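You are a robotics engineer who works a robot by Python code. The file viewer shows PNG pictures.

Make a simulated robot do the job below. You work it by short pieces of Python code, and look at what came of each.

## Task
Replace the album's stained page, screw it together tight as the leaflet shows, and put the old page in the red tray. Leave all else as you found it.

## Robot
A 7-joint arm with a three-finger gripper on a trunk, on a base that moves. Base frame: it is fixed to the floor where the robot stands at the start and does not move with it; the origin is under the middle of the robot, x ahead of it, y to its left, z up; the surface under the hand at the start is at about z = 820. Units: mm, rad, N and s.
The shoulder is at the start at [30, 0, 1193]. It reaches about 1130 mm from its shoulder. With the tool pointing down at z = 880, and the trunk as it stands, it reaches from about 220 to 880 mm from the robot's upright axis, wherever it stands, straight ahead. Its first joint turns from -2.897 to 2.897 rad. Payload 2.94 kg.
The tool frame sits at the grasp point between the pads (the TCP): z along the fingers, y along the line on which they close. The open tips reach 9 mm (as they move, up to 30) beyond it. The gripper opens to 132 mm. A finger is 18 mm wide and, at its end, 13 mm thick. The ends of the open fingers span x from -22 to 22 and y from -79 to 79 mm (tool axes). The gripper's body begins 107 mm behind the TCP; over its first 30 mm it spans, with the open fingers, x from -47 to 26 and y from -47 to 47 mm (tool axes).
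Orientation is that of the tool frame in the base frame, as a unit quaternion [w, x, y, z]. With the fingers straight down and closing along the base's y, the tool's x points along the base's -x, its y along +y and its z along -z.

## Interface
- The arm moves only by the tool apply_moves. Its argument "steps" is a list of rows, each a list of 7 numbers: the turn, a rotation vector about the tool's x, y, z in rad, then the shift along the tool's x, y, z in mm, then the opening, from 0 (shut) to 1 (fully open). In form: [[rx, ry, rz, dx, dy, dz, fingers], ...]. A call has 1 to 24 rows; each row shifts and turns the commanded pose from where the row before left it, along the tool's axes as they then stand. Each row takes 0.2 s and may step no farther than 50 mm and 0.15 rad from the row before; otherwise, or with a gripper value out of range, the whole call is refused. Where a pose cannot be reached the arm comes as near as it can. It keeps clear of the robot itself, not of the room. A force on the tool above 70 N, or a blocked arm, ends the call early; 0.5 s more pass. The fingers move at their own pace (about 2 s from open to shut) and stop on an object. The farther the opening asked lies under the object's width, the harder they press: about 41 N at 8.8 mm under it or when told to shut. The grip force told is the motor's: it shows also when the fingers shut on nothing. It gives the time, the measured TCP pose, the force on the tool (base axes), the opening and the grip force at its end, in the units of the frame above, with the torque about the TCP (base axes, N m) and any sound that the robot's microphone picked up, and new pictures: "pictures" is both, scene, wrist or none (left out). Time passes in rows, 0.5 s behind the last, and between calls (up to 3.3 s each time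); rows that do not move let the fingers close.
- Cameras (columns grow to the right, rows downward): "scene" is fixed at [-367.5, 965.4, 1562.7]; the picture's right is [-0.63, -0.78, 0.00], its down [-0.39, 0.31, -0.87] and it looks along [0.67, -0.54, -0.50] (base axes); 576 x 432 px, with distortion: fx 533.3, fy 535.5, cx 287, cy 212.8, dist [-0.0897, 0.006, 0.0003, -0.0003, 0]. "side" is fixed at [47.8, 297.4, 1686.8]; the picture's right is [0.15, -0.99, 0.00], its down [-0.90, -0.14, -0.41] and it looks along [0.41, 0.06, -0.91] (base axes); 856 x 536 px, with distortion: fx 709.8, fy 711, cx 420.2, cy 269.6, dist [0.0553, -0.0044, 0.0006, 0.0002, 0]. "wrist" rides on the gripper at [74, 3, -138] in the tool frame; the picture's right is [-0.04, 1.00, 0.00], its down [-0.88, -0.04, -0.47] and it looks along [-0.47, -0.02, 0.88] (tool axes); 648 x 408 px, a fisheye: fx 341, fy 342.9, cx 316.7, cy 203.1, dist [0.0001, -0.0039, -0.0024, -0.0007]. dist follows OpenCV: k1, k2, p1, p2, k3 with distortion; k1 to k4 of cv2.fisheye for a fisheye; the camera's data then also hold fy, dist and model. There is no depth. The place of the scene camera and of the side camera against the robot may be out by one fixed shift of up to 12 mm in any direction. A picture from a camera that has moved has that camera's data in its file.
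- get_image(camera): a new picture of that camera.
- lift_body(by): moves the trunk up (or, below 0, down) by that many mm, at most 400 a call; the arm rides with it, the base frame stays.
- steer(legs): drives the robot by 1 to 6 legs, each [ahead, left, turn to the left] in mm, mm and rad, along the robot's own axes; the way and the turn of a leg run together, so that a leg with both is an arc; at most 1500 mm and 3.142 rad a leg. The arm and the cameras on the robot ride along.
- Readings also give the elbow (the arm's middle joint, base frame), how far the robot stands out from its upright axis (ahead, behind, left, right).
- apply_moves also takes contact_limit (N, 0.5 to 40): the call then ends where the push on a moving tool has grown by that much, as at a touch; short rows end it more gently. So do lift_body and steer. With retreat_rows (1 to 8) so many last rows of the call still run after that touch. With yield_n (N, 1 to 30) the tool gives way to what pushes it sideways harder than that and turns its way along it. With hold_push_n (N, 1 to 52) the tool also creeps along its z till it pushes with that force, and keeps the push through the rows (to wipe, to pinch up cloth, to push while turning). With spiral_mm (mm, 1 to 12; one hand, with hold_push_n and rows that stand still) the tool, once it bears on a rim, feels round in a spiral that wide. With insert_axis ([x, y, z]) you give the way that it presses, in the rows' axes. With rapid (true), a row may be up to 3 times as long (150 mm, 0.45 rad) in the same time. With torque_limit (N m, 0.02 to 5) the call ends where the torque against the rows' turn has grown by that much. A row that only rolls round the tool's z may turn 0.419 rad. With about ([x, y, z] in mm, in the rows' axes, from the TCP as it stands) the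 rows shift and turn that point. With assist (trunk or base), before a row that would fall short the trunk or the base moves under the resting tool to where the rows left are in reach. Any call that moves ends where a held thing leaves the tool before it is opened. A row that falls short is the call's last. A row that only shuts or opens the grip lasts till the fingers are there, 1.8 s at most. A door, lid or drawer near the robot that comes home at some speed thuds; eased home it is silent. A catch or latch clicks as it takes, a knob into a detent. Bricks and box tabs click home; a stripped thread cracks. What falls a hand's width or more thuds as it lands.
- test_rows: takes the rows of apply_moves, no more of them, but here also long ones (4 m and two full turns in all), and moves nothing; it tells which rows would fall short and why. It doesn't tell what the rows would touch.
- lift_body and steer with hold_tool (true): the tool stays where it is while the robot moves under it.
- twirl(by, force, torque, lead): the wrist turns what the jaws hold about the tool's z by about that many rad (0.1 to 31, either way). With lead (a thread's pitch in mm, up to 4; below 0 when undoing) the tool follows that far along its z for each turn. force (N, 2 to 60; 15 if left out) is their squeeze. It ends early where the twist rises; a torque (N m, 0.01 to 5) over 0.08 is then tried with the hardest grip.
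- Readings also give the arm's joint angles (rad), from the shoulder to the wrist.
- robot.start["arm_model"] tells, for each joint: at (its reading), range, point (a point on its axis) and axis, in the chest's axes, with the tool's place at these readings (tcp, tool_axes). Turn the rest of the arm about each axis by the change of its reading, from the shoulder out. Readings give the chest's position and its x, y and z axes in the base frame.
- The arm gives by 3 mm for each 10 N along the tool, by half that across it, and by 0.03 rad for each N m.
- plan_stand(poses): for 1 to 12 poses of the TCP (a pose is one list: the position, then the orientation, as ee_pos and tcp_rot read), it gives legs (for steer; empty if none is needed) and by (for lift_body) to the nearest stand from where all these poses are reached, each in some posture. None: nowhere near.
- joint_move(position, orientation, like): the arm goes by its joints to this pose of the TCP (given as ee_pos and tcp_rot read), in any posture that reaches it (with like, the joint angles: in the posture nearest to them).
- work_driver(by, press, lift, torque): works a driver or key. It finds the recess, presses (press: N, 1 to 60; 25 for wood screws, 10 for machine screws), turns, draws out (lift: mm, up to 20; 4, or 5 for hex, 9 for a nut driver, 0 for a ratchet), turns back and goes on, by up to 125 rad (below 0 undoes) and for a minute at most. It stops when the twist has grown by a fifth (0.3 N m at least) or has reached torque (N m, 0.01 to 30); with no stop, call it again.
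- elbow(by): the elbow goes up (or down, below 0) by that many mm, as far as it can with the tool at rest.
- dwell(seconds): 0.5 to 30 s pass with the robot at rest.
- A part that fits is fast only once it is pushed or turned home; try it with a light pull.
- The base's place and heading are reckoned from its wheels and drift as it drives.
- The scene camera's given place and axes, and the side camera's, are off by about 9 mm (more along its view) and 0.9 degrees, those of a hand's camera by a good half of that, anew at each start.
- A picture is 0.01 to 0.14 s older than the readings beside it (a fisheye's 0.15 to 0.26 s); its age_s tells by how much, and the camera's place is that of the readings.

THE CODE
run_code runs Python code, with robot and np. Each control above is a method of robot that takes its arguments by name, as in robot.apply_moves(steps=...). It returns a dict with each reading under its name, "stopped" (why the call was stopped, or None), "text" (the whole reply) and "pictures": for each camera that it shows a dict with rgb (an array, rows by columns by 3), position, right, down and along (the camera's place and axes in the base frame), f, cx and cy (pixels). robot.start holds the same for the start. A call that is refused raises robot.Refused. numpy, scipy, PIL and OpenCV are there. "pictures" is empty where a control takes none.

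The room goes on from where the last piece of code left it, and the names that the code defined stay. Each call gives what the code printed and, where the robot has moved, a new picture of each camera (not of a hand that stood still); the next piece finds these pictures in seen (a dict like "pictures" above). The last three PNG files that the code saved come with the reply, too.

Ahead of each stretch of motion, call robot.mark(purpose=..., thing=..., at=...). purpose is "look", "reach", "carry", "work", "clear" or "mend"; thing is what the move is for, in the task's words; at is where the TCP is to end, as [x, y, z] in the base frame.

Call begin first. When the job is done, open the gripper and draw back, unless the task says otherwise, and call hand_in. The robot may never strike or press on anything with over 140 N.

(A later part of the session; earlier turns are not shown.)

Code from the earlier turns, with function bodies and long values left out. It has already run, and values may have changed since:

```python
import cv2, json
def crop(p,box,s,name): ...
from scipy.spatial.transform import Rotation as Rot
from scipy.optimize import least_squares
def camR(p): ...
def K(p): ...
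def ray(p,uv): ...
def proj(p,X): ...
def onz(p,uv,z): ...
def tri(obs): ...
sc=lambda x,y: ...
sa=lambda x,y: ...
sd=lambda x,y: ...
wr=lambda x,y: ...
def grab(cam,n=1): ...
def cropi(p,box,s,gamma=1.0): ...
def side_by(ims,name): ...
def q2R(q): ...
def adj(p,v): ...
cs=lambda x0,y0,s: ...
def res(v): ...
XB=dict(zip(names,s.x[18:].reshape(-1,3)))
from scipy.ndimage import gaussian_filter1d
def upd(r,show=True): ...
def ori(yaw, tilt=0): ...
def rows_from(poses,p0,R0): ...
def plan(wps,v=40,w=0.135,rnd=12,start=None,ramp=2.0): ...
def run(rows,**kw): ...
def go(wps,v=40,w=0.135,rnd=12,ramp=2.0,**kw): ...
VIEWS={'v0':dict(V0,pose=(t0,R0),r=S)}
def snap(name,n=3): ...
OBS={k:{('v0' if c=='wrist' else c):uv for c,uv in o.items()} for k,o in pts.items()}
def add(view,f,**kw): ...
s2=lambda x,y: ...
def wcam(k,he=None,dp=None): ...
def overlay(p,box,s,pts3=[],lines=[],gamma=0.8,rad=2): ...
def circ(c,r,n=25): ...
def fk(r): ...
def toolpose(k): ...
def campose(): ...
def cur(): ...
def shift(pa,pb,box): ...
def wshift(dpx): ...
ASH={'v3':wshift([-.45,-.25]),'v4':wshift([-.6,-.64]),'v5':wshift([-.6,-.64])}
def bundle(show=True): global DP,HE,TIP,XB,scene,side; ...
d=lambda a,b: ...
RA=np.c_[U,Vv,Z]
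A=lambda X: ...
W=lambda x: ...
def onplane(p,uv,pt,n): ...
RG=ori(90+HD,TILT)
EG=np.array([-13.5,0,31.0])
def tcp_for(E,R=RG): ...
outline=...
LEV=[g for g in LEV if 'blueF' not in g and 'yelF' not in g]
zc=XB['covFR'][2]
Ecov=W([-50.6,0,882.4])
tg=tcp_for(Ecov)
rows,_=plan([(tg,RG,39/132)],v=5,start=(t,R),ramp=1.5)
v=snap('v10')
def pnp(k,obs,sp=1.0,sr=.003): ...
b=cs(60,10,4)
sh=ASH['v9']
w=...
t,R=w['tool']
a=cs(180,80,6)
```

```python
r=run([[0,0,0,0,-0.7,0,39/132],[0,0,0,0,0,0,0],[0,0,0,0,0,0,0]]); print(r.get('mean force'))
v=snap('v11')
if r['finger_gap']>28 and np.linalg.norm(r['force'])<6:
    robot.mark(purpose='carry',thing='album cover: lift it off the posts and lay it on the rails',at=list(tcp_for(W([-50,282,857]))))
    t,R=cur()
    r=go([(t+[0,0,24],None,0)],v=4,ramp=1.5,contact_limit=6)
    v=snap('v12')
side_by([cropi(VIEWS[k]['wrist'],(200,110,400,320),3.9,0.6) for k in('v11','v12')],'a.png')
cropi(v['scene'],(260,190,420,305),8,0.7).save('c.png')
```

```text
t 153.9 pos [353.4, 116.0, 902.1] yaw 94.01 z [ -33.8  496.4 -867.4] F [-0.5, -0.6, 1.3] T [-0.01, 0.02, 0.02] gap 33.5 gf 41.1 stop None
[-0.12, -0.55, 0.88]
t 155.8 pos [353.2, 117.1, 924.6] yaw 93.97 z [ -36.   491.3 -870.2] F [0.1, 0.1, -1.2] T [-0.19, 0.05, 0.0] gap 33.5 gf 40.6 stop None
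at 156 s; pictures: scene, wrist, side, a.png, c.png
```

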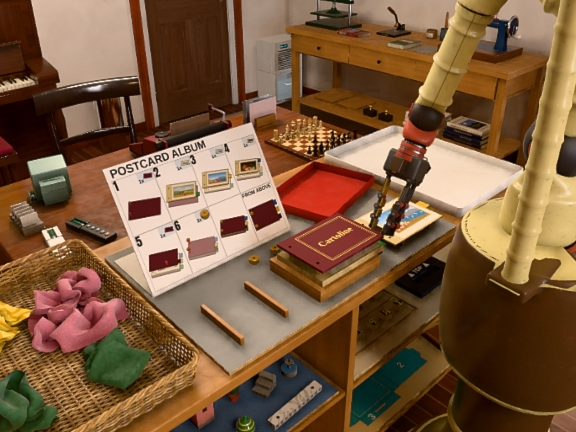

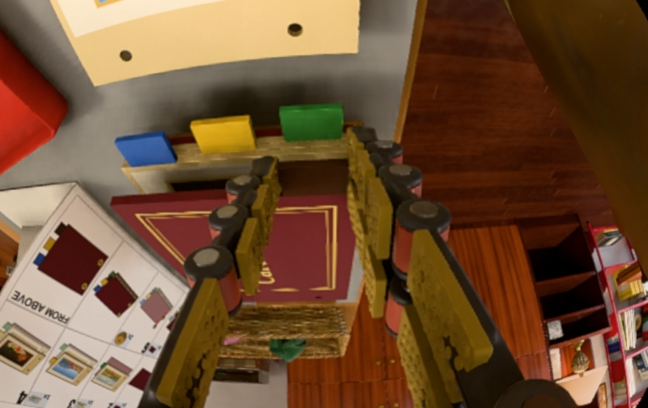

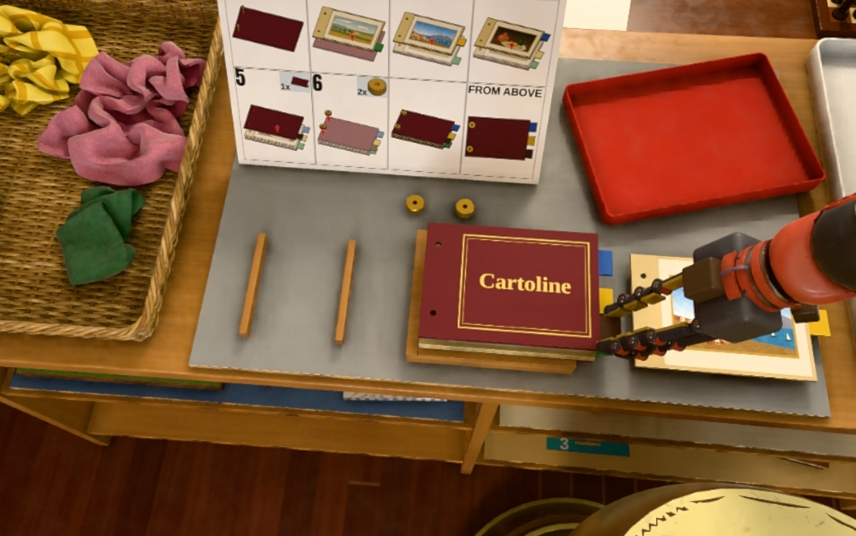

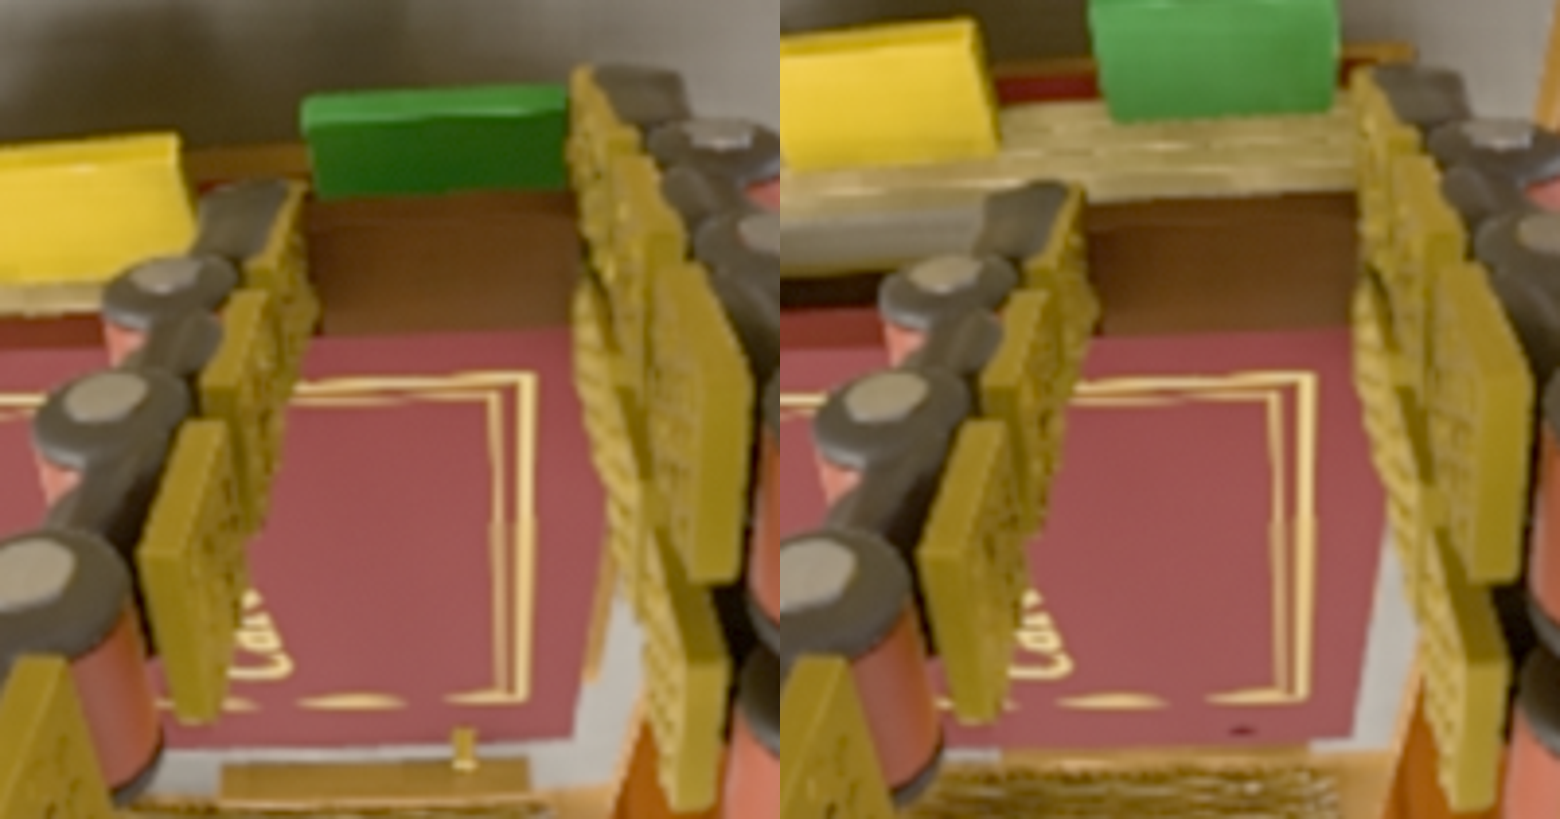

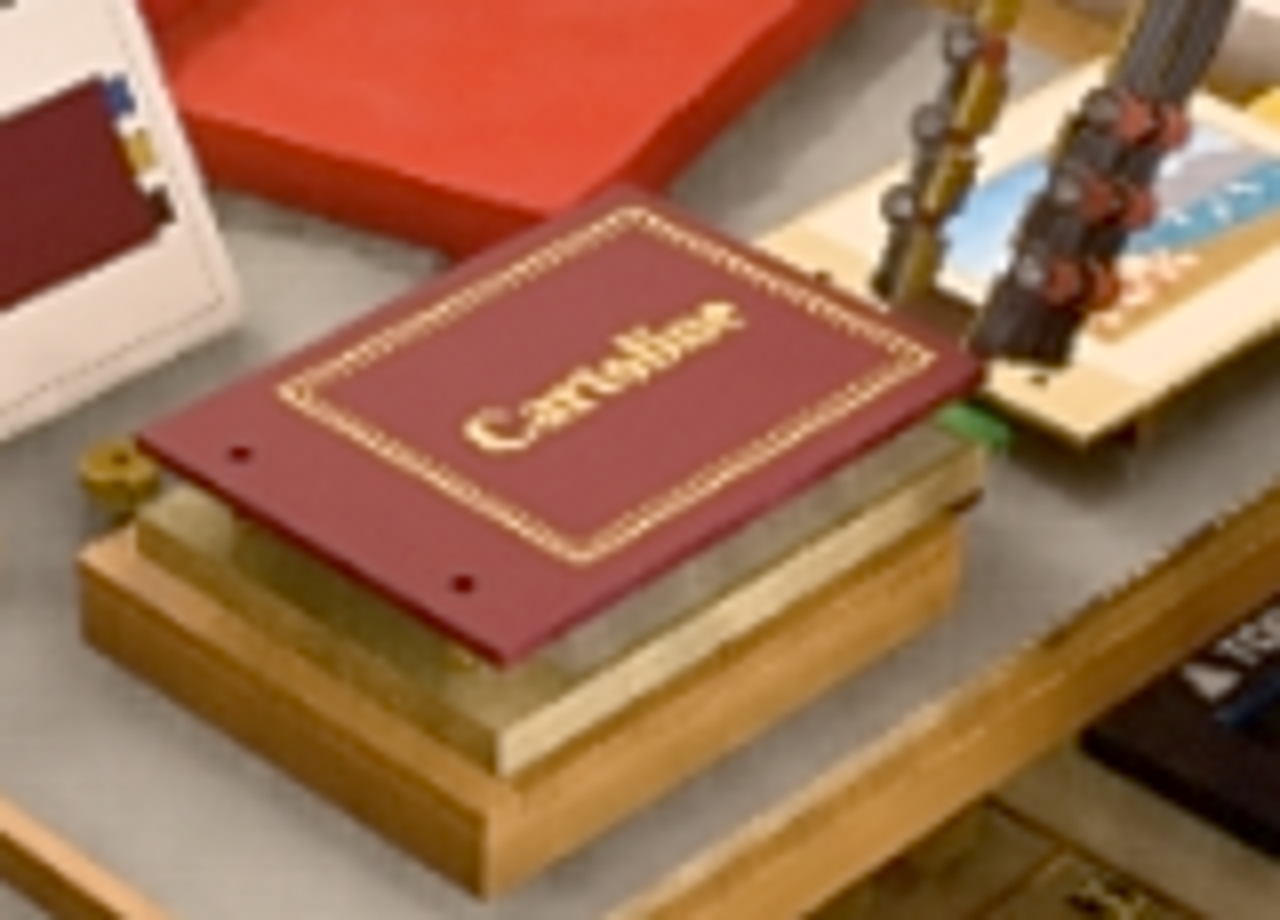

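```python
t,R=cur()
Ep=lambda u,v,z:tcp_for(W([u,v,z]))
r=go([(t+[0,0,22],None,0),(Ep(-50,283,928),RG,0),(Ep(-50,283,863),RG,0)],v=28,rnd=9,ramp=3)
r=go([(Ep(-50,283,855),RG,0)],v=2,ramp=0,contact_limit=1.8); print(A(cur()[0]+cur()[1]@EG))
v=snap('v13')
cropi(v['scene'],(170,230,330,360),8,0.7).save('c.png')
```

```text
t 159.7 pos [332.2, 396.2, 885.6] yaw 94.38 z [ -34.7  505.5 -862.1] F [0.2, 0.0, -1.6] T [-0.19, 0.02, 0.01] gap 33.5 gf 40.9 stop None
t 161.6 pos [331.6, 399.4, 875.9] yaw 94.52 z [ -39.1  503.8 -862.9] F [0.1, -0.1, -0.8] T [-0.11, 0.06, -0.04] gap 33.5 gf 41.4 stop stopped in row 6: the force on the tool changed by as much as was asked; the commanded pose now lies on the row's line, as far along as the tool got
[-50.53 285.4  856.67]
at 162 s; pictures: scene, wrist, side, c.png
```

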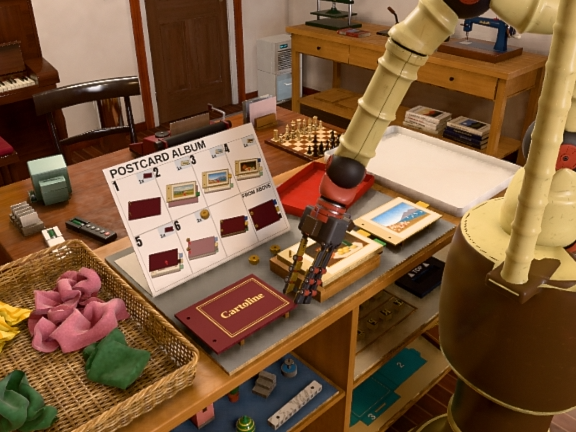

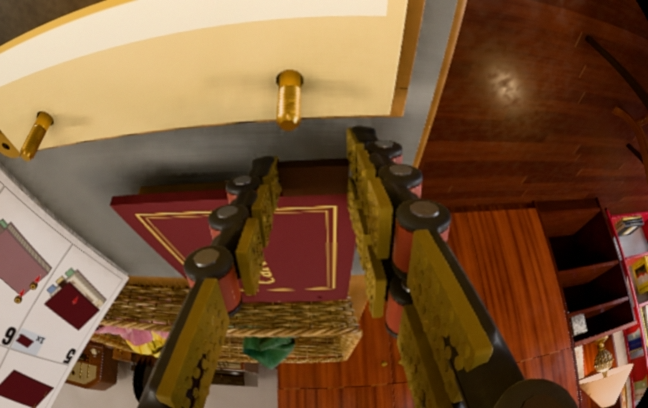

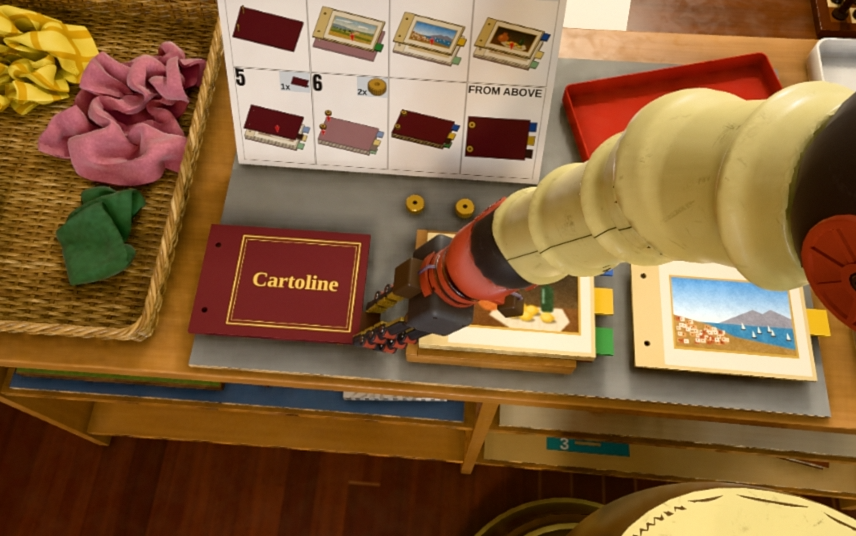

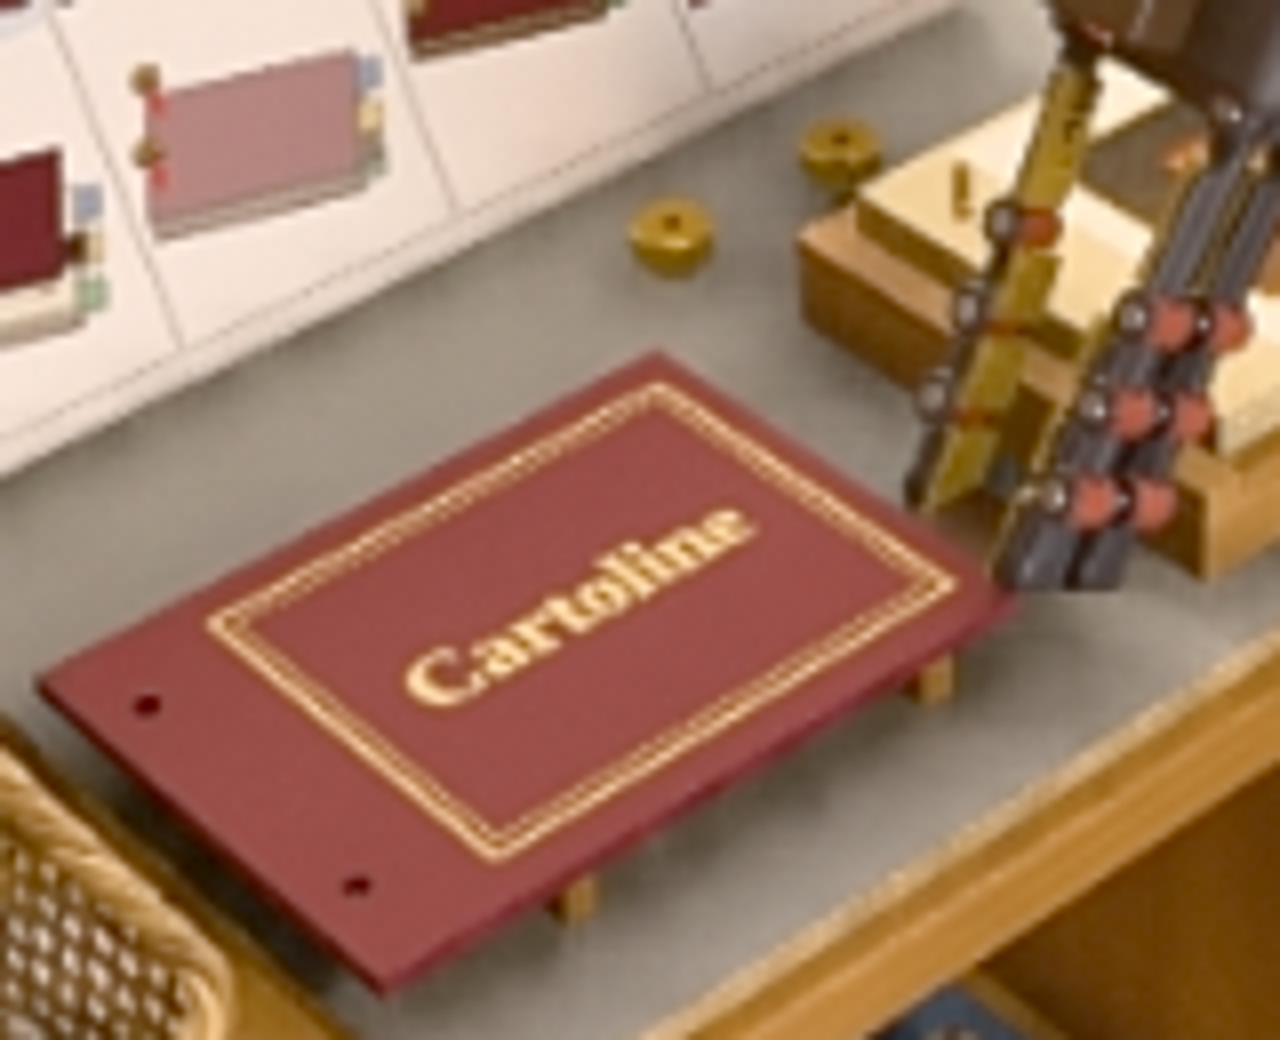

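```python
COVPARK=toolpose('v13')
cropi(VIEWS['v13']['wrist'],(0,40,420,180),3.7,0.9).save('c.png')
robot.mark(purpose='clear',thing='album cover on the rails',at=list(Ep(-50,285,920)))
run([[0,0,0,0,0,0,38.5/132]])
v=snap('v14')
t,R=cur(); Eb=W([48.8,0,876.3]); tg=tcp_for(Eb)
robot.mark(purpose='reach',thing='top page (blue tab)',at=list(tg))
r=go([(t+[0,0,68],None,None),(tg+[0,0,50],RG,None),(tg+[0,0,16],RG,None)],v=38,rnd=10,ramp=3)
v=snap('v15'); w=wcam('v15'); print(w['tool'][0]-tg)
overlay(w,(200,10,560,300),4,[],[W(outline(48.3,16.8,876.3))],gamma=.9).save('a.png')
cropi(v['side'],(395,220,635,385),6,1).save('b.png')
```

```text
t 163.2 pos [333.8, 400.1, 876.6] yaw 94.52 z [ -33.7  496.6 -867.3] F [0.5, 0.8, 0.0] T [-0.02, 0.0, -0.02] gap 38.1 gf 0.2 stop None
t 166.3 pos [450.5, 124.2, 910.2] yaw 94.02 z [ -39.   498.9 -865.8] F [0.2, 0.7, -0.3] T [0.03, -0.01, 0.04] gap 38.1 gf 0.0 stop None
[-1.22  1.08 14.85]
at 166 s; pictures: scene, wrist, side, c.png, a.png, b.png
```

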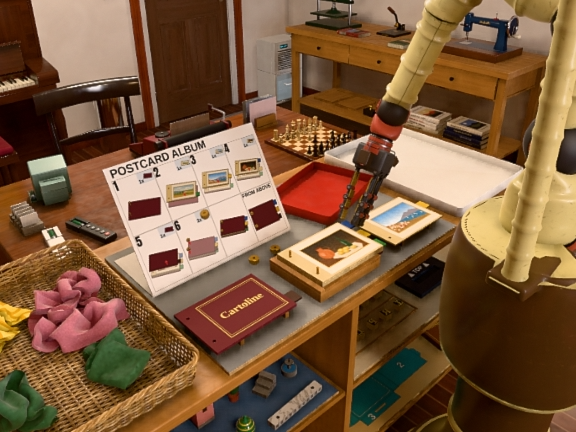

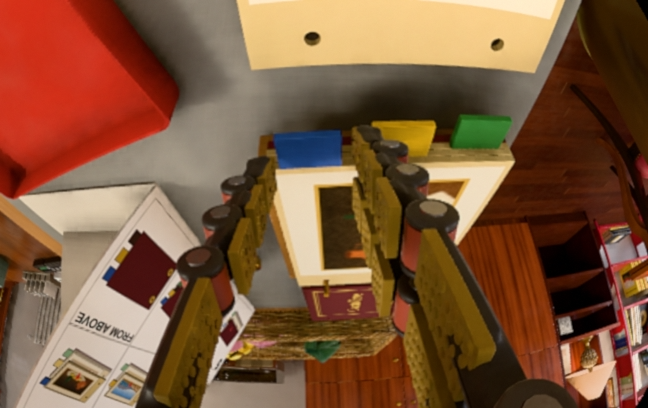

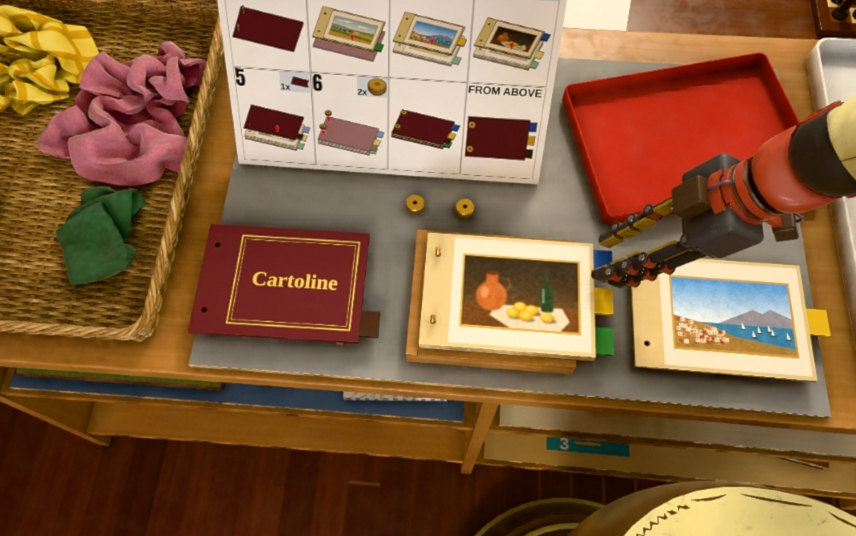

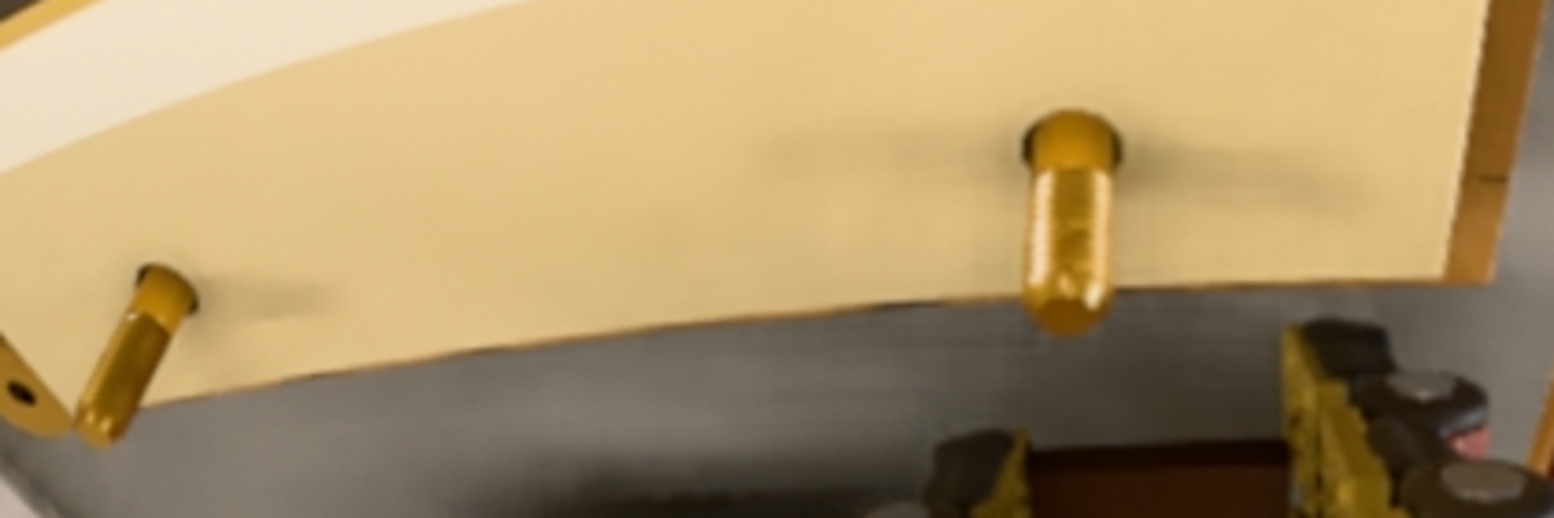

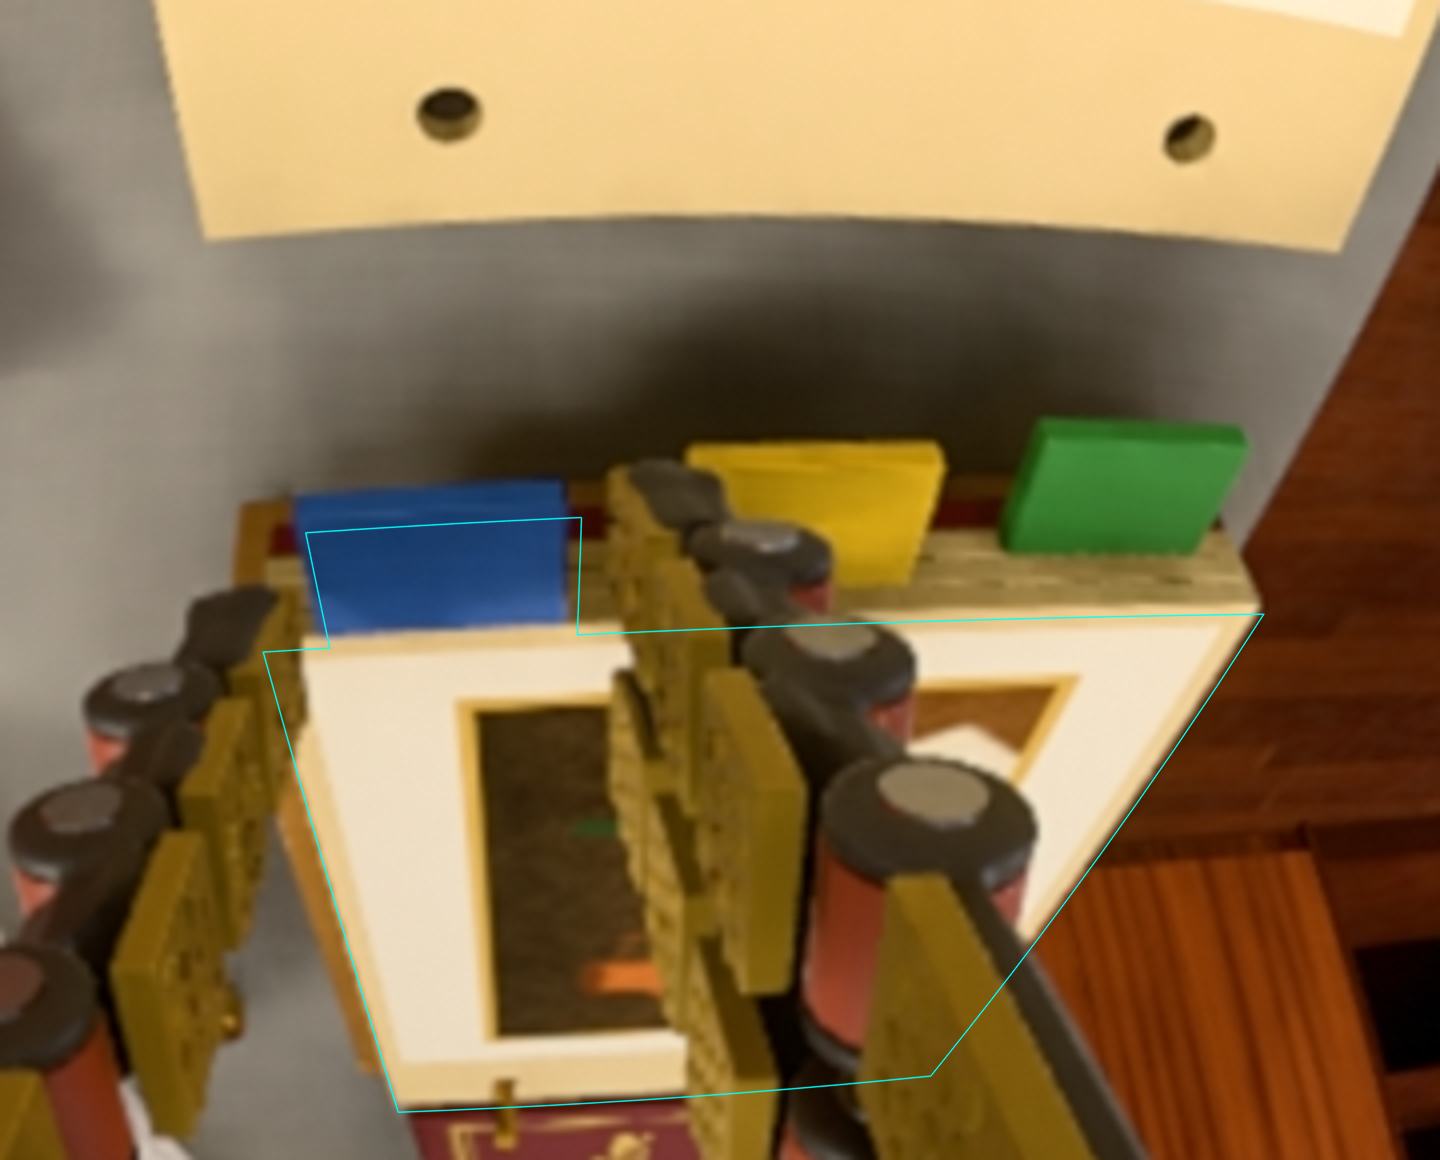

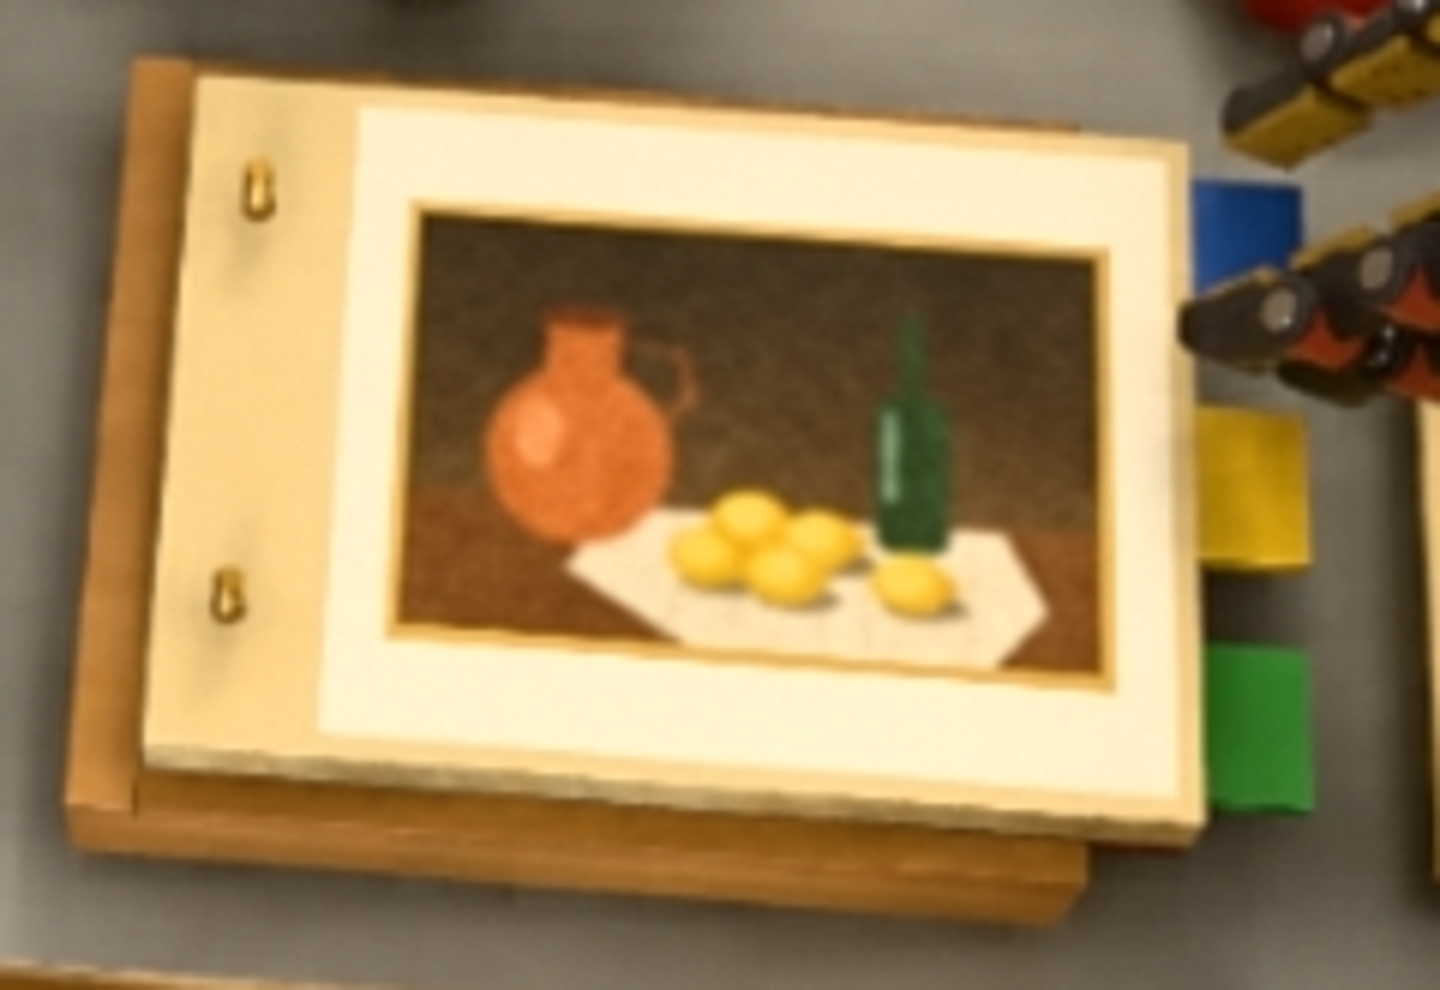

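```python
a=cs(200,10,4)
w=pnp('v15',[(XB['newFL'],a(205,241)),(XB['newNL'],a(1339,252)),(XB['holeF'],a(449,114)),(XB['holeN'],a(1189,138)),(W([-74.7,0.3,876.3]),a(1260,605)),(W([74.2,209.5,876.3]),a(396,1107)),(W([44.7,194.8,893]),a(505,1143)),(XB['blkFL'],a(360,1071))])
t,R=w['tool']
print('blue',[A(onz(w,a(*q),876.3)).round(1) for q in[(293,522),(567,507),(317,636),(565,622)]],'yel',[A(onz(w,a(*q),871.3)).round(1) for q in[(688,468),(946,468),(910,585)]],'green',[A(onz(w,a(*q),866.3)).round(1) for q in[(1046,441),(1249,449),(1195,554)]])
Eb=(onz(w,a(317,636),876.3)+onz(w,a(565,622),876.3))/2; print(A(Eb),R.T@(Eb-t),'rot err',Rot.from_matrix(R@RG.T).as_rotvec()*1000)
# finger thickness seen on the near finger's side face (x=22)
print([ (R.T@(onplane(w,a(*q),t+R[:,0]*22,R[:,0])-t)).round(1) for q in[(607,472),(715,472),(727,505)]])
```

```text
pnp v15 [-0.43 -0.25  1.05] [5.43 1.88 0.64] rms 0.43593583329519653
blue [array([ 66. , -24.6, 876.3]), array([ 32.6, -24.4, 876.3]), array([ 66.1,  -1.2, 876.3]), array([ 32.5,  -1.3, 876.3])] yel [array([ 17.2, -25.2, 871.3]), array([-16.9, -24.4, 871.3]), array([-17.3,  -0.2, 871.3])] green [array([-32.9, -24.4, 866.3]), array([-66. , -23.9, 866.3]), array([-66.4,  -0.3, 866.3])]
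[ 49.34  -1.27 876.3 ] [-3.34 -2.34 43.68] rot err [ 6.29  8.09 -2.1 ]
[array([22. , 18.9, 28.6]), array([22. , 31.6, 27.4]), array([22. , 30.8, 14.7])]
at 166 s; pictures: none, as the robot has not moved
```

```python
from scipy.ndimage import map_coordinates
FM=np.zeros((408,648),np.uint8)
cv2.fillPoly(FM,[np.array([(243,154),(280,154),(281,190),(268,240),(255,294),(232,312),(215,408),(130,408),(173,250),(198,205),(218,175)]),np.array([(347,123),(385,123),(410,140),(433,165),(464,205),(472,260),(560,408),(400,408),(390,332),(366,320),(352,230),(347,180)])],1)
def edge_obs(p,X,D,rng,mask=None,thr=6):
    uv=np.atleast_2d(proj(p,X)); tn=np.atleast_2d(proj(p,X+D*.5))-uv; tn/=np.linalg.norm(tn,axis=1)[:,None]; n=np.c_[-tn[:,1],tn[:,0]]
    s=np.arange(-rng-1,rng+1.01,.2); im=np.asarray(p['rgb'],float); H,Wd=im.shape[:2]; pr=0
    for o in(-1,0,1):
        q=uv[:,None]+s[None,:,None]*n[:,None]+o*tn[:,None]
        pr=pr+np.stack([map_coordinates(im[...,c],[q[...,1],q[...,0]],order=1,mode='nearest') for c in range(3)],-1)/3
    g=np.linalg.norm(gaussian_filter1d(pr,2.5,axis=1,order=1),axis=-1)*5
    g2=g.copy(); g2[:,abs(s)>rng]=0; i=np.clip(g2.argmax(1),1,len(s)-2); j=np.arange(len(i))
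    y0,y1,y2=g[j,i-1],g[j,i],g[j,i+1]; ok=(y1>=y0)&(y1>=y2)&(y1>thr)
    off=s[i]+.2*.5*(y0-y2)/np.minimum(y0-2*y1+y2,-1e-9)
    ok&=(uv[:,0]>3)&(uv[:,0]<Wd-4)&(uv[:,1]>3)&(uv[:,1]<H-4)
    if mask is not None: ok&=mask[np.clip(uv[:,1].round().astype(int),0,H-1),np.clip(uv[:,0].round().astype(int),0,Wd-1)]==0
    return uv+np.where(ok,off,0)[:,None]*n,n,ok,off
def seg(a_,b_,n=12,m=.12):
    a_,b_=np.array(a_,float),np.array(b_,float); k=np.linspace(m,1-m,n)[:,None]; return a_+(b_-a_)*k,np.tile((b_-a_)/np.linalg.norm(b_-a_),(n,1))
def edge_at(p,a_,b_,rng=3,mask=None,n=12):
    X,D=seg(W(a_),W(b_),n); q,nn,ok,off=edge_obs(p,X,D,rng,mask)
    if ok.sum()<2: return None
    Y=A(onz(p,q[ok],a_[2])); return np.median(Y-A(X[ok]),0)+(np.array(a_)+b_)/2
def tab_meas(w,uc,v0,z,rng=4):
    L=edge_at(w,(uc+16.8,v0-22,z),(uc+16.8,v0-2,z),rng); Rr=edge_at(w,(uc-16.8,v0-22,z),(uc-16.8,v0-2,z),rng); E=edge_at(w,(uc-13,v0,z),(uc+13,v0,z),rng)
    Ew=W([(L[0]+Rr[0])/2,E[1],z]); t,R=w['tool']
    print('tab edges u %.1f %.1f v %.1f'%(L[0],Rr[0],E[1]),'E in tool',R.T@(Ew-t),'hand E',A(t+R@EG),'rot err',RA.T@Rot.from_matrix(R@RG.T).as_rotvec()*1000); return Ew
tab_meas(w,49.3,-1,876.3)
tg=Ep(50.2,-0.6,876.3)
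rows,_=plan([(tg+[0,0,9.5],RG,None)],v=4,start=(t,R),ramp=1)
r=run(rows,contact_limit=2.5)
v=snap('v16'); w=wcam('v16')
def blob(p,uv,r,dark=True,it=3):
    im=np.asarray(p['rgb'],float).mean(2); uv=np.array(uv,float)
    for _ in range(it):
        x0,y0=int(round(uv[0])),int(round(uv[1])); R_=int(r+2); yy,xx=np.mgrid[y0-R_:y0+R_+1,x0-R_:x0+R_+1]; s=im[yy,xx]; d=np.hypot(xx-uv[0],yy-uv[1])
        bg=np.median(s[(d>r)&(d<r+2)]); e=(bg-s) if dark else (s-bg); e=np.where(d<=r,e,0); mx=e.max()
        wg=np.clip((e-.15*mx)/(.35*mx),0,1); uv=np.array([(wg*xx).sum(),(wg*yy).sum()])/wg.sum()
    return uv
def camfit(k,segs,points=[],d0=None,sp=1.0,sr=.003):
    X=np.concatenate([s[0] for s in segs]); D=np.concatenate([s[1] for s in segs]); d=np.zeros(6) if d0 is None else d0
    if points:
        d=least_squares(lambda d:np.r_[np.ravel([(proj(wcam(k,HE,d),x)-u)/.2 for x,u in points]),d[:3]/sp,d[3:]/sr],d,x_scale=[1,1,1,.003,.003,.003]).x
    for rng in(3.5,2,1.5):
        q,n,ok,_=edge_obs(wcam(k,HE,d),X,D,rng,FM)
        def f(d):
            c=wcam(k,HE,d); return np.r_[((proj(c,X[ok])-q[ok])*n[ok]).sum(1)/.6,np.ravel([(proj(c,x)-u)/.2 for x,u in points]),d[:3]/sp,d[3:]/sr]
        d=least_squares(f,d,loss='soft_l1',x_scale=[1,1,1,.003,.003,.003]).x
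    print('camfit',k,d[:3],d[3:]*1000,'n',ok.sum(),'mad',np.median(abs(f(d)[:ok.sum()]))*.6); DP[k]=d; return wcam(k,HE,d)
NEWSEG=[seg(XB['newFL'],XB['newNL'],16),seg(XB['newFL'],XB['newFL']*.7+XB['newFR']*.3,6),seg(XB['newNL'],XB['newNL']*.7+XB['newNR']*.3,6)]
def pageseg(z,du=0,dv=0.3):
    c=[W([du+x,dv+y,z]) for x,y in[(-74.4,0),(-74.4,209.2),(74.4,209.2),(74.4,0)]]
    return [seg(c[i],c[i+1],16,.04) for i in range(3)]
def fit_album(k,z,new=True):
    w=wcam(k); pt=[(XB[h],blob(w,proj(w,XB[h]),13)) for h in('holeF','holeN')] if new else []
    return camfit(k,(NEWSEG if new else [])+pageseg(z),pt)
w=fit_album('v16',876.3); Eb=tab_meas(w,49.3,-1,876.3); t,R=w['tool']
overlay(w,(200,10,560,300),4,[],[W(outline(49.4,16.8,876.3))],gamma=.9).save('a.png')
```

```text
tab edges u 65.9 32.8 v -1.1 E in tool [-3.48 -2.35 43.76] hand E [ 47.12   1.08 892.39] rot err [ 6.87  7.6  -2.1 ]
t 167.2 pos [454.9, 123.1, 905.6] yaw 94.09 z [ -34.1  493.7 -869. ] F [0.7, -0.1, -1.2] T [0.04, 0.0, -0.01] gap 38.1 gf 0.0 stop None
camfit v16 [-1.27  0.77 -0.38] [ 5.15 -1.53 -1.17] n 53 mad 0.14003612286051031
tab edges u 65.9 32.3 v -1.0 E in tool [-8.72  0.78 38.64] hand E [ 49.86  -0.66 885.31] rot err [-3.36 -2.16 -2.4 ]
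at 167 s; pictures: scene, wrist, side, a.png
```

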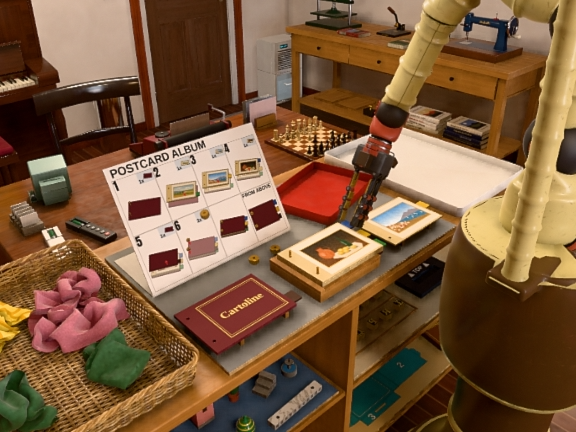

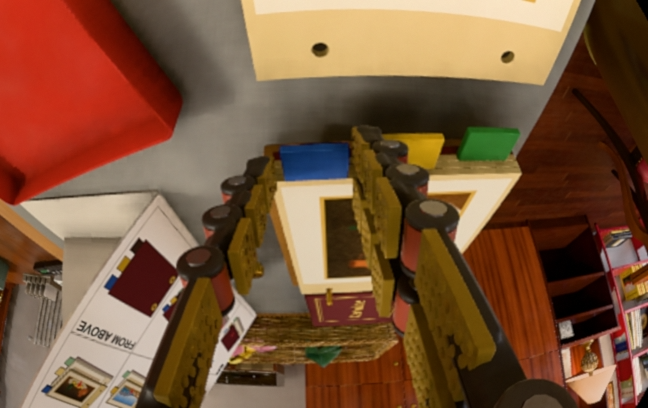

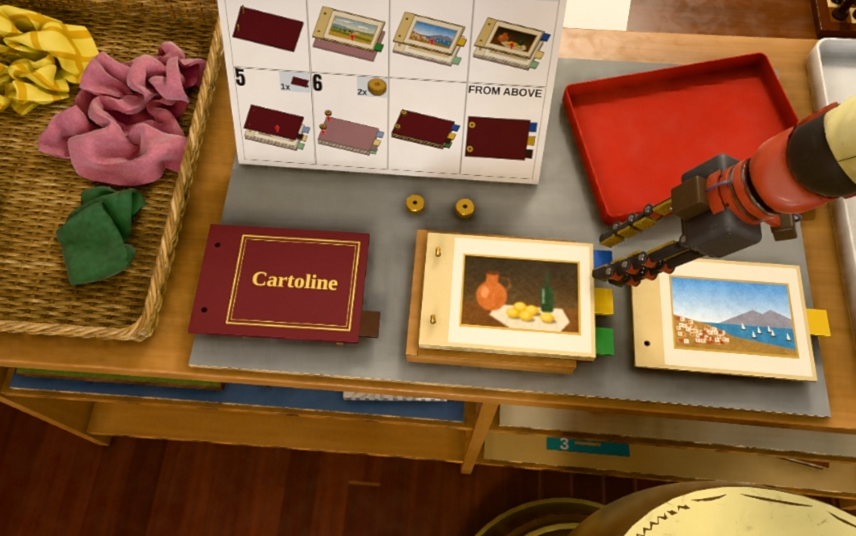

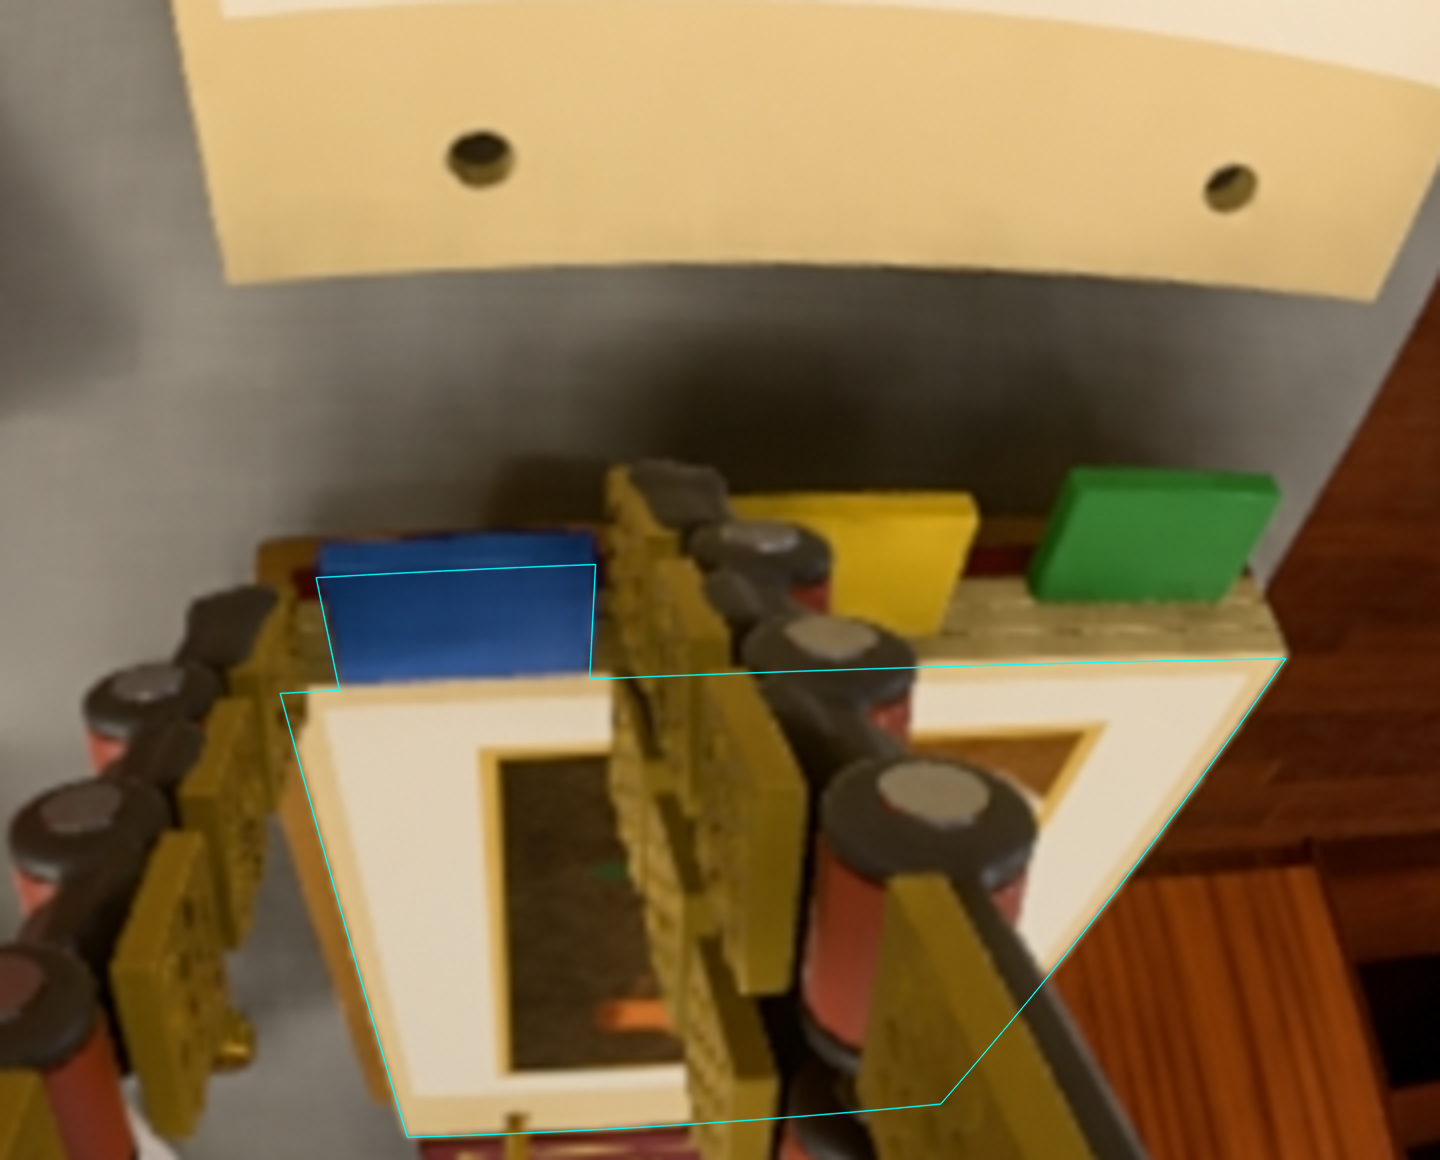

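```python
def rel(d,g=None,v=3,rot=None,ramp=1,**kw):
    t,R=cur(); R2=R if rot is None else Rot.from_rotvec(RA@rot).as_matrix()@R
    E=t+R@EG+RA@np.array(d,float)
    rows,_=plan([(E-R2@EG,R2,g)],v=v,start=(t,R),ramp=ramp); return run(rows,**kw)
r=rel([0,-0.1,-9.0],contact_limit=2.2)
v=snap('v17'); w=fit_album('v17',876.3); Eb=tab_meas(w,49.3,-1,876.3,3); t,R=w['tool']
e=R.T@(Eb-t)
if r['stopped'] is None and abs(e[2]-31)<1.0 and abs(e[1])<2:
    r=run([[0,0,0,0,e[1]*.8,0,38.5/132],[0,0,0,0,0,0,0],[0,0,0,0,0,0,0]]); print(r.get('mean force'))
    v=snap('v18'); w=fit_album('v18',876.3)
cropi(w,(200,10,560,320),4,.9).save('a.png')
```

```text
t 168.5 pos [455.1, 123.1, 896.5] yaw 94.19 z [ -35.9  495.1 -868.1] F [-0.2, 0.6, -0.1] T [-0.01, 0.04, -0.02] gap 38.1 gf 0.0 stop None
camfit v17 [-0.19 -0.01  0.42] [ 3.94 -3.48 -1.52] n 56 mad 0.1902218144829028
tab edges u 65.8 32.6 v -1.3 E in tool [-12.6    1.69  31.17] hand E [ 50.89  -0.6  876.9 ] rot err [-3.25 -1.98 -3.48]
t 170.0 pos [453.1, 122.7, 895.1] yaw 94.16 z [ -29.2  489.1 -871.7] F [0.1, 0.5, 0.5] T [0.01, -0.03, 0.04] gap 33.5 gf 40.8 stop None
[-0.21, 0.48, 0.11]
camfit v18 [ 0.48  0.32 -1.12] [ 3.99 -1.23 -0.3 ] n 56 mad 0.1455593245964102
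at 170 s; pictures: scene, wrist, side, a.png
```

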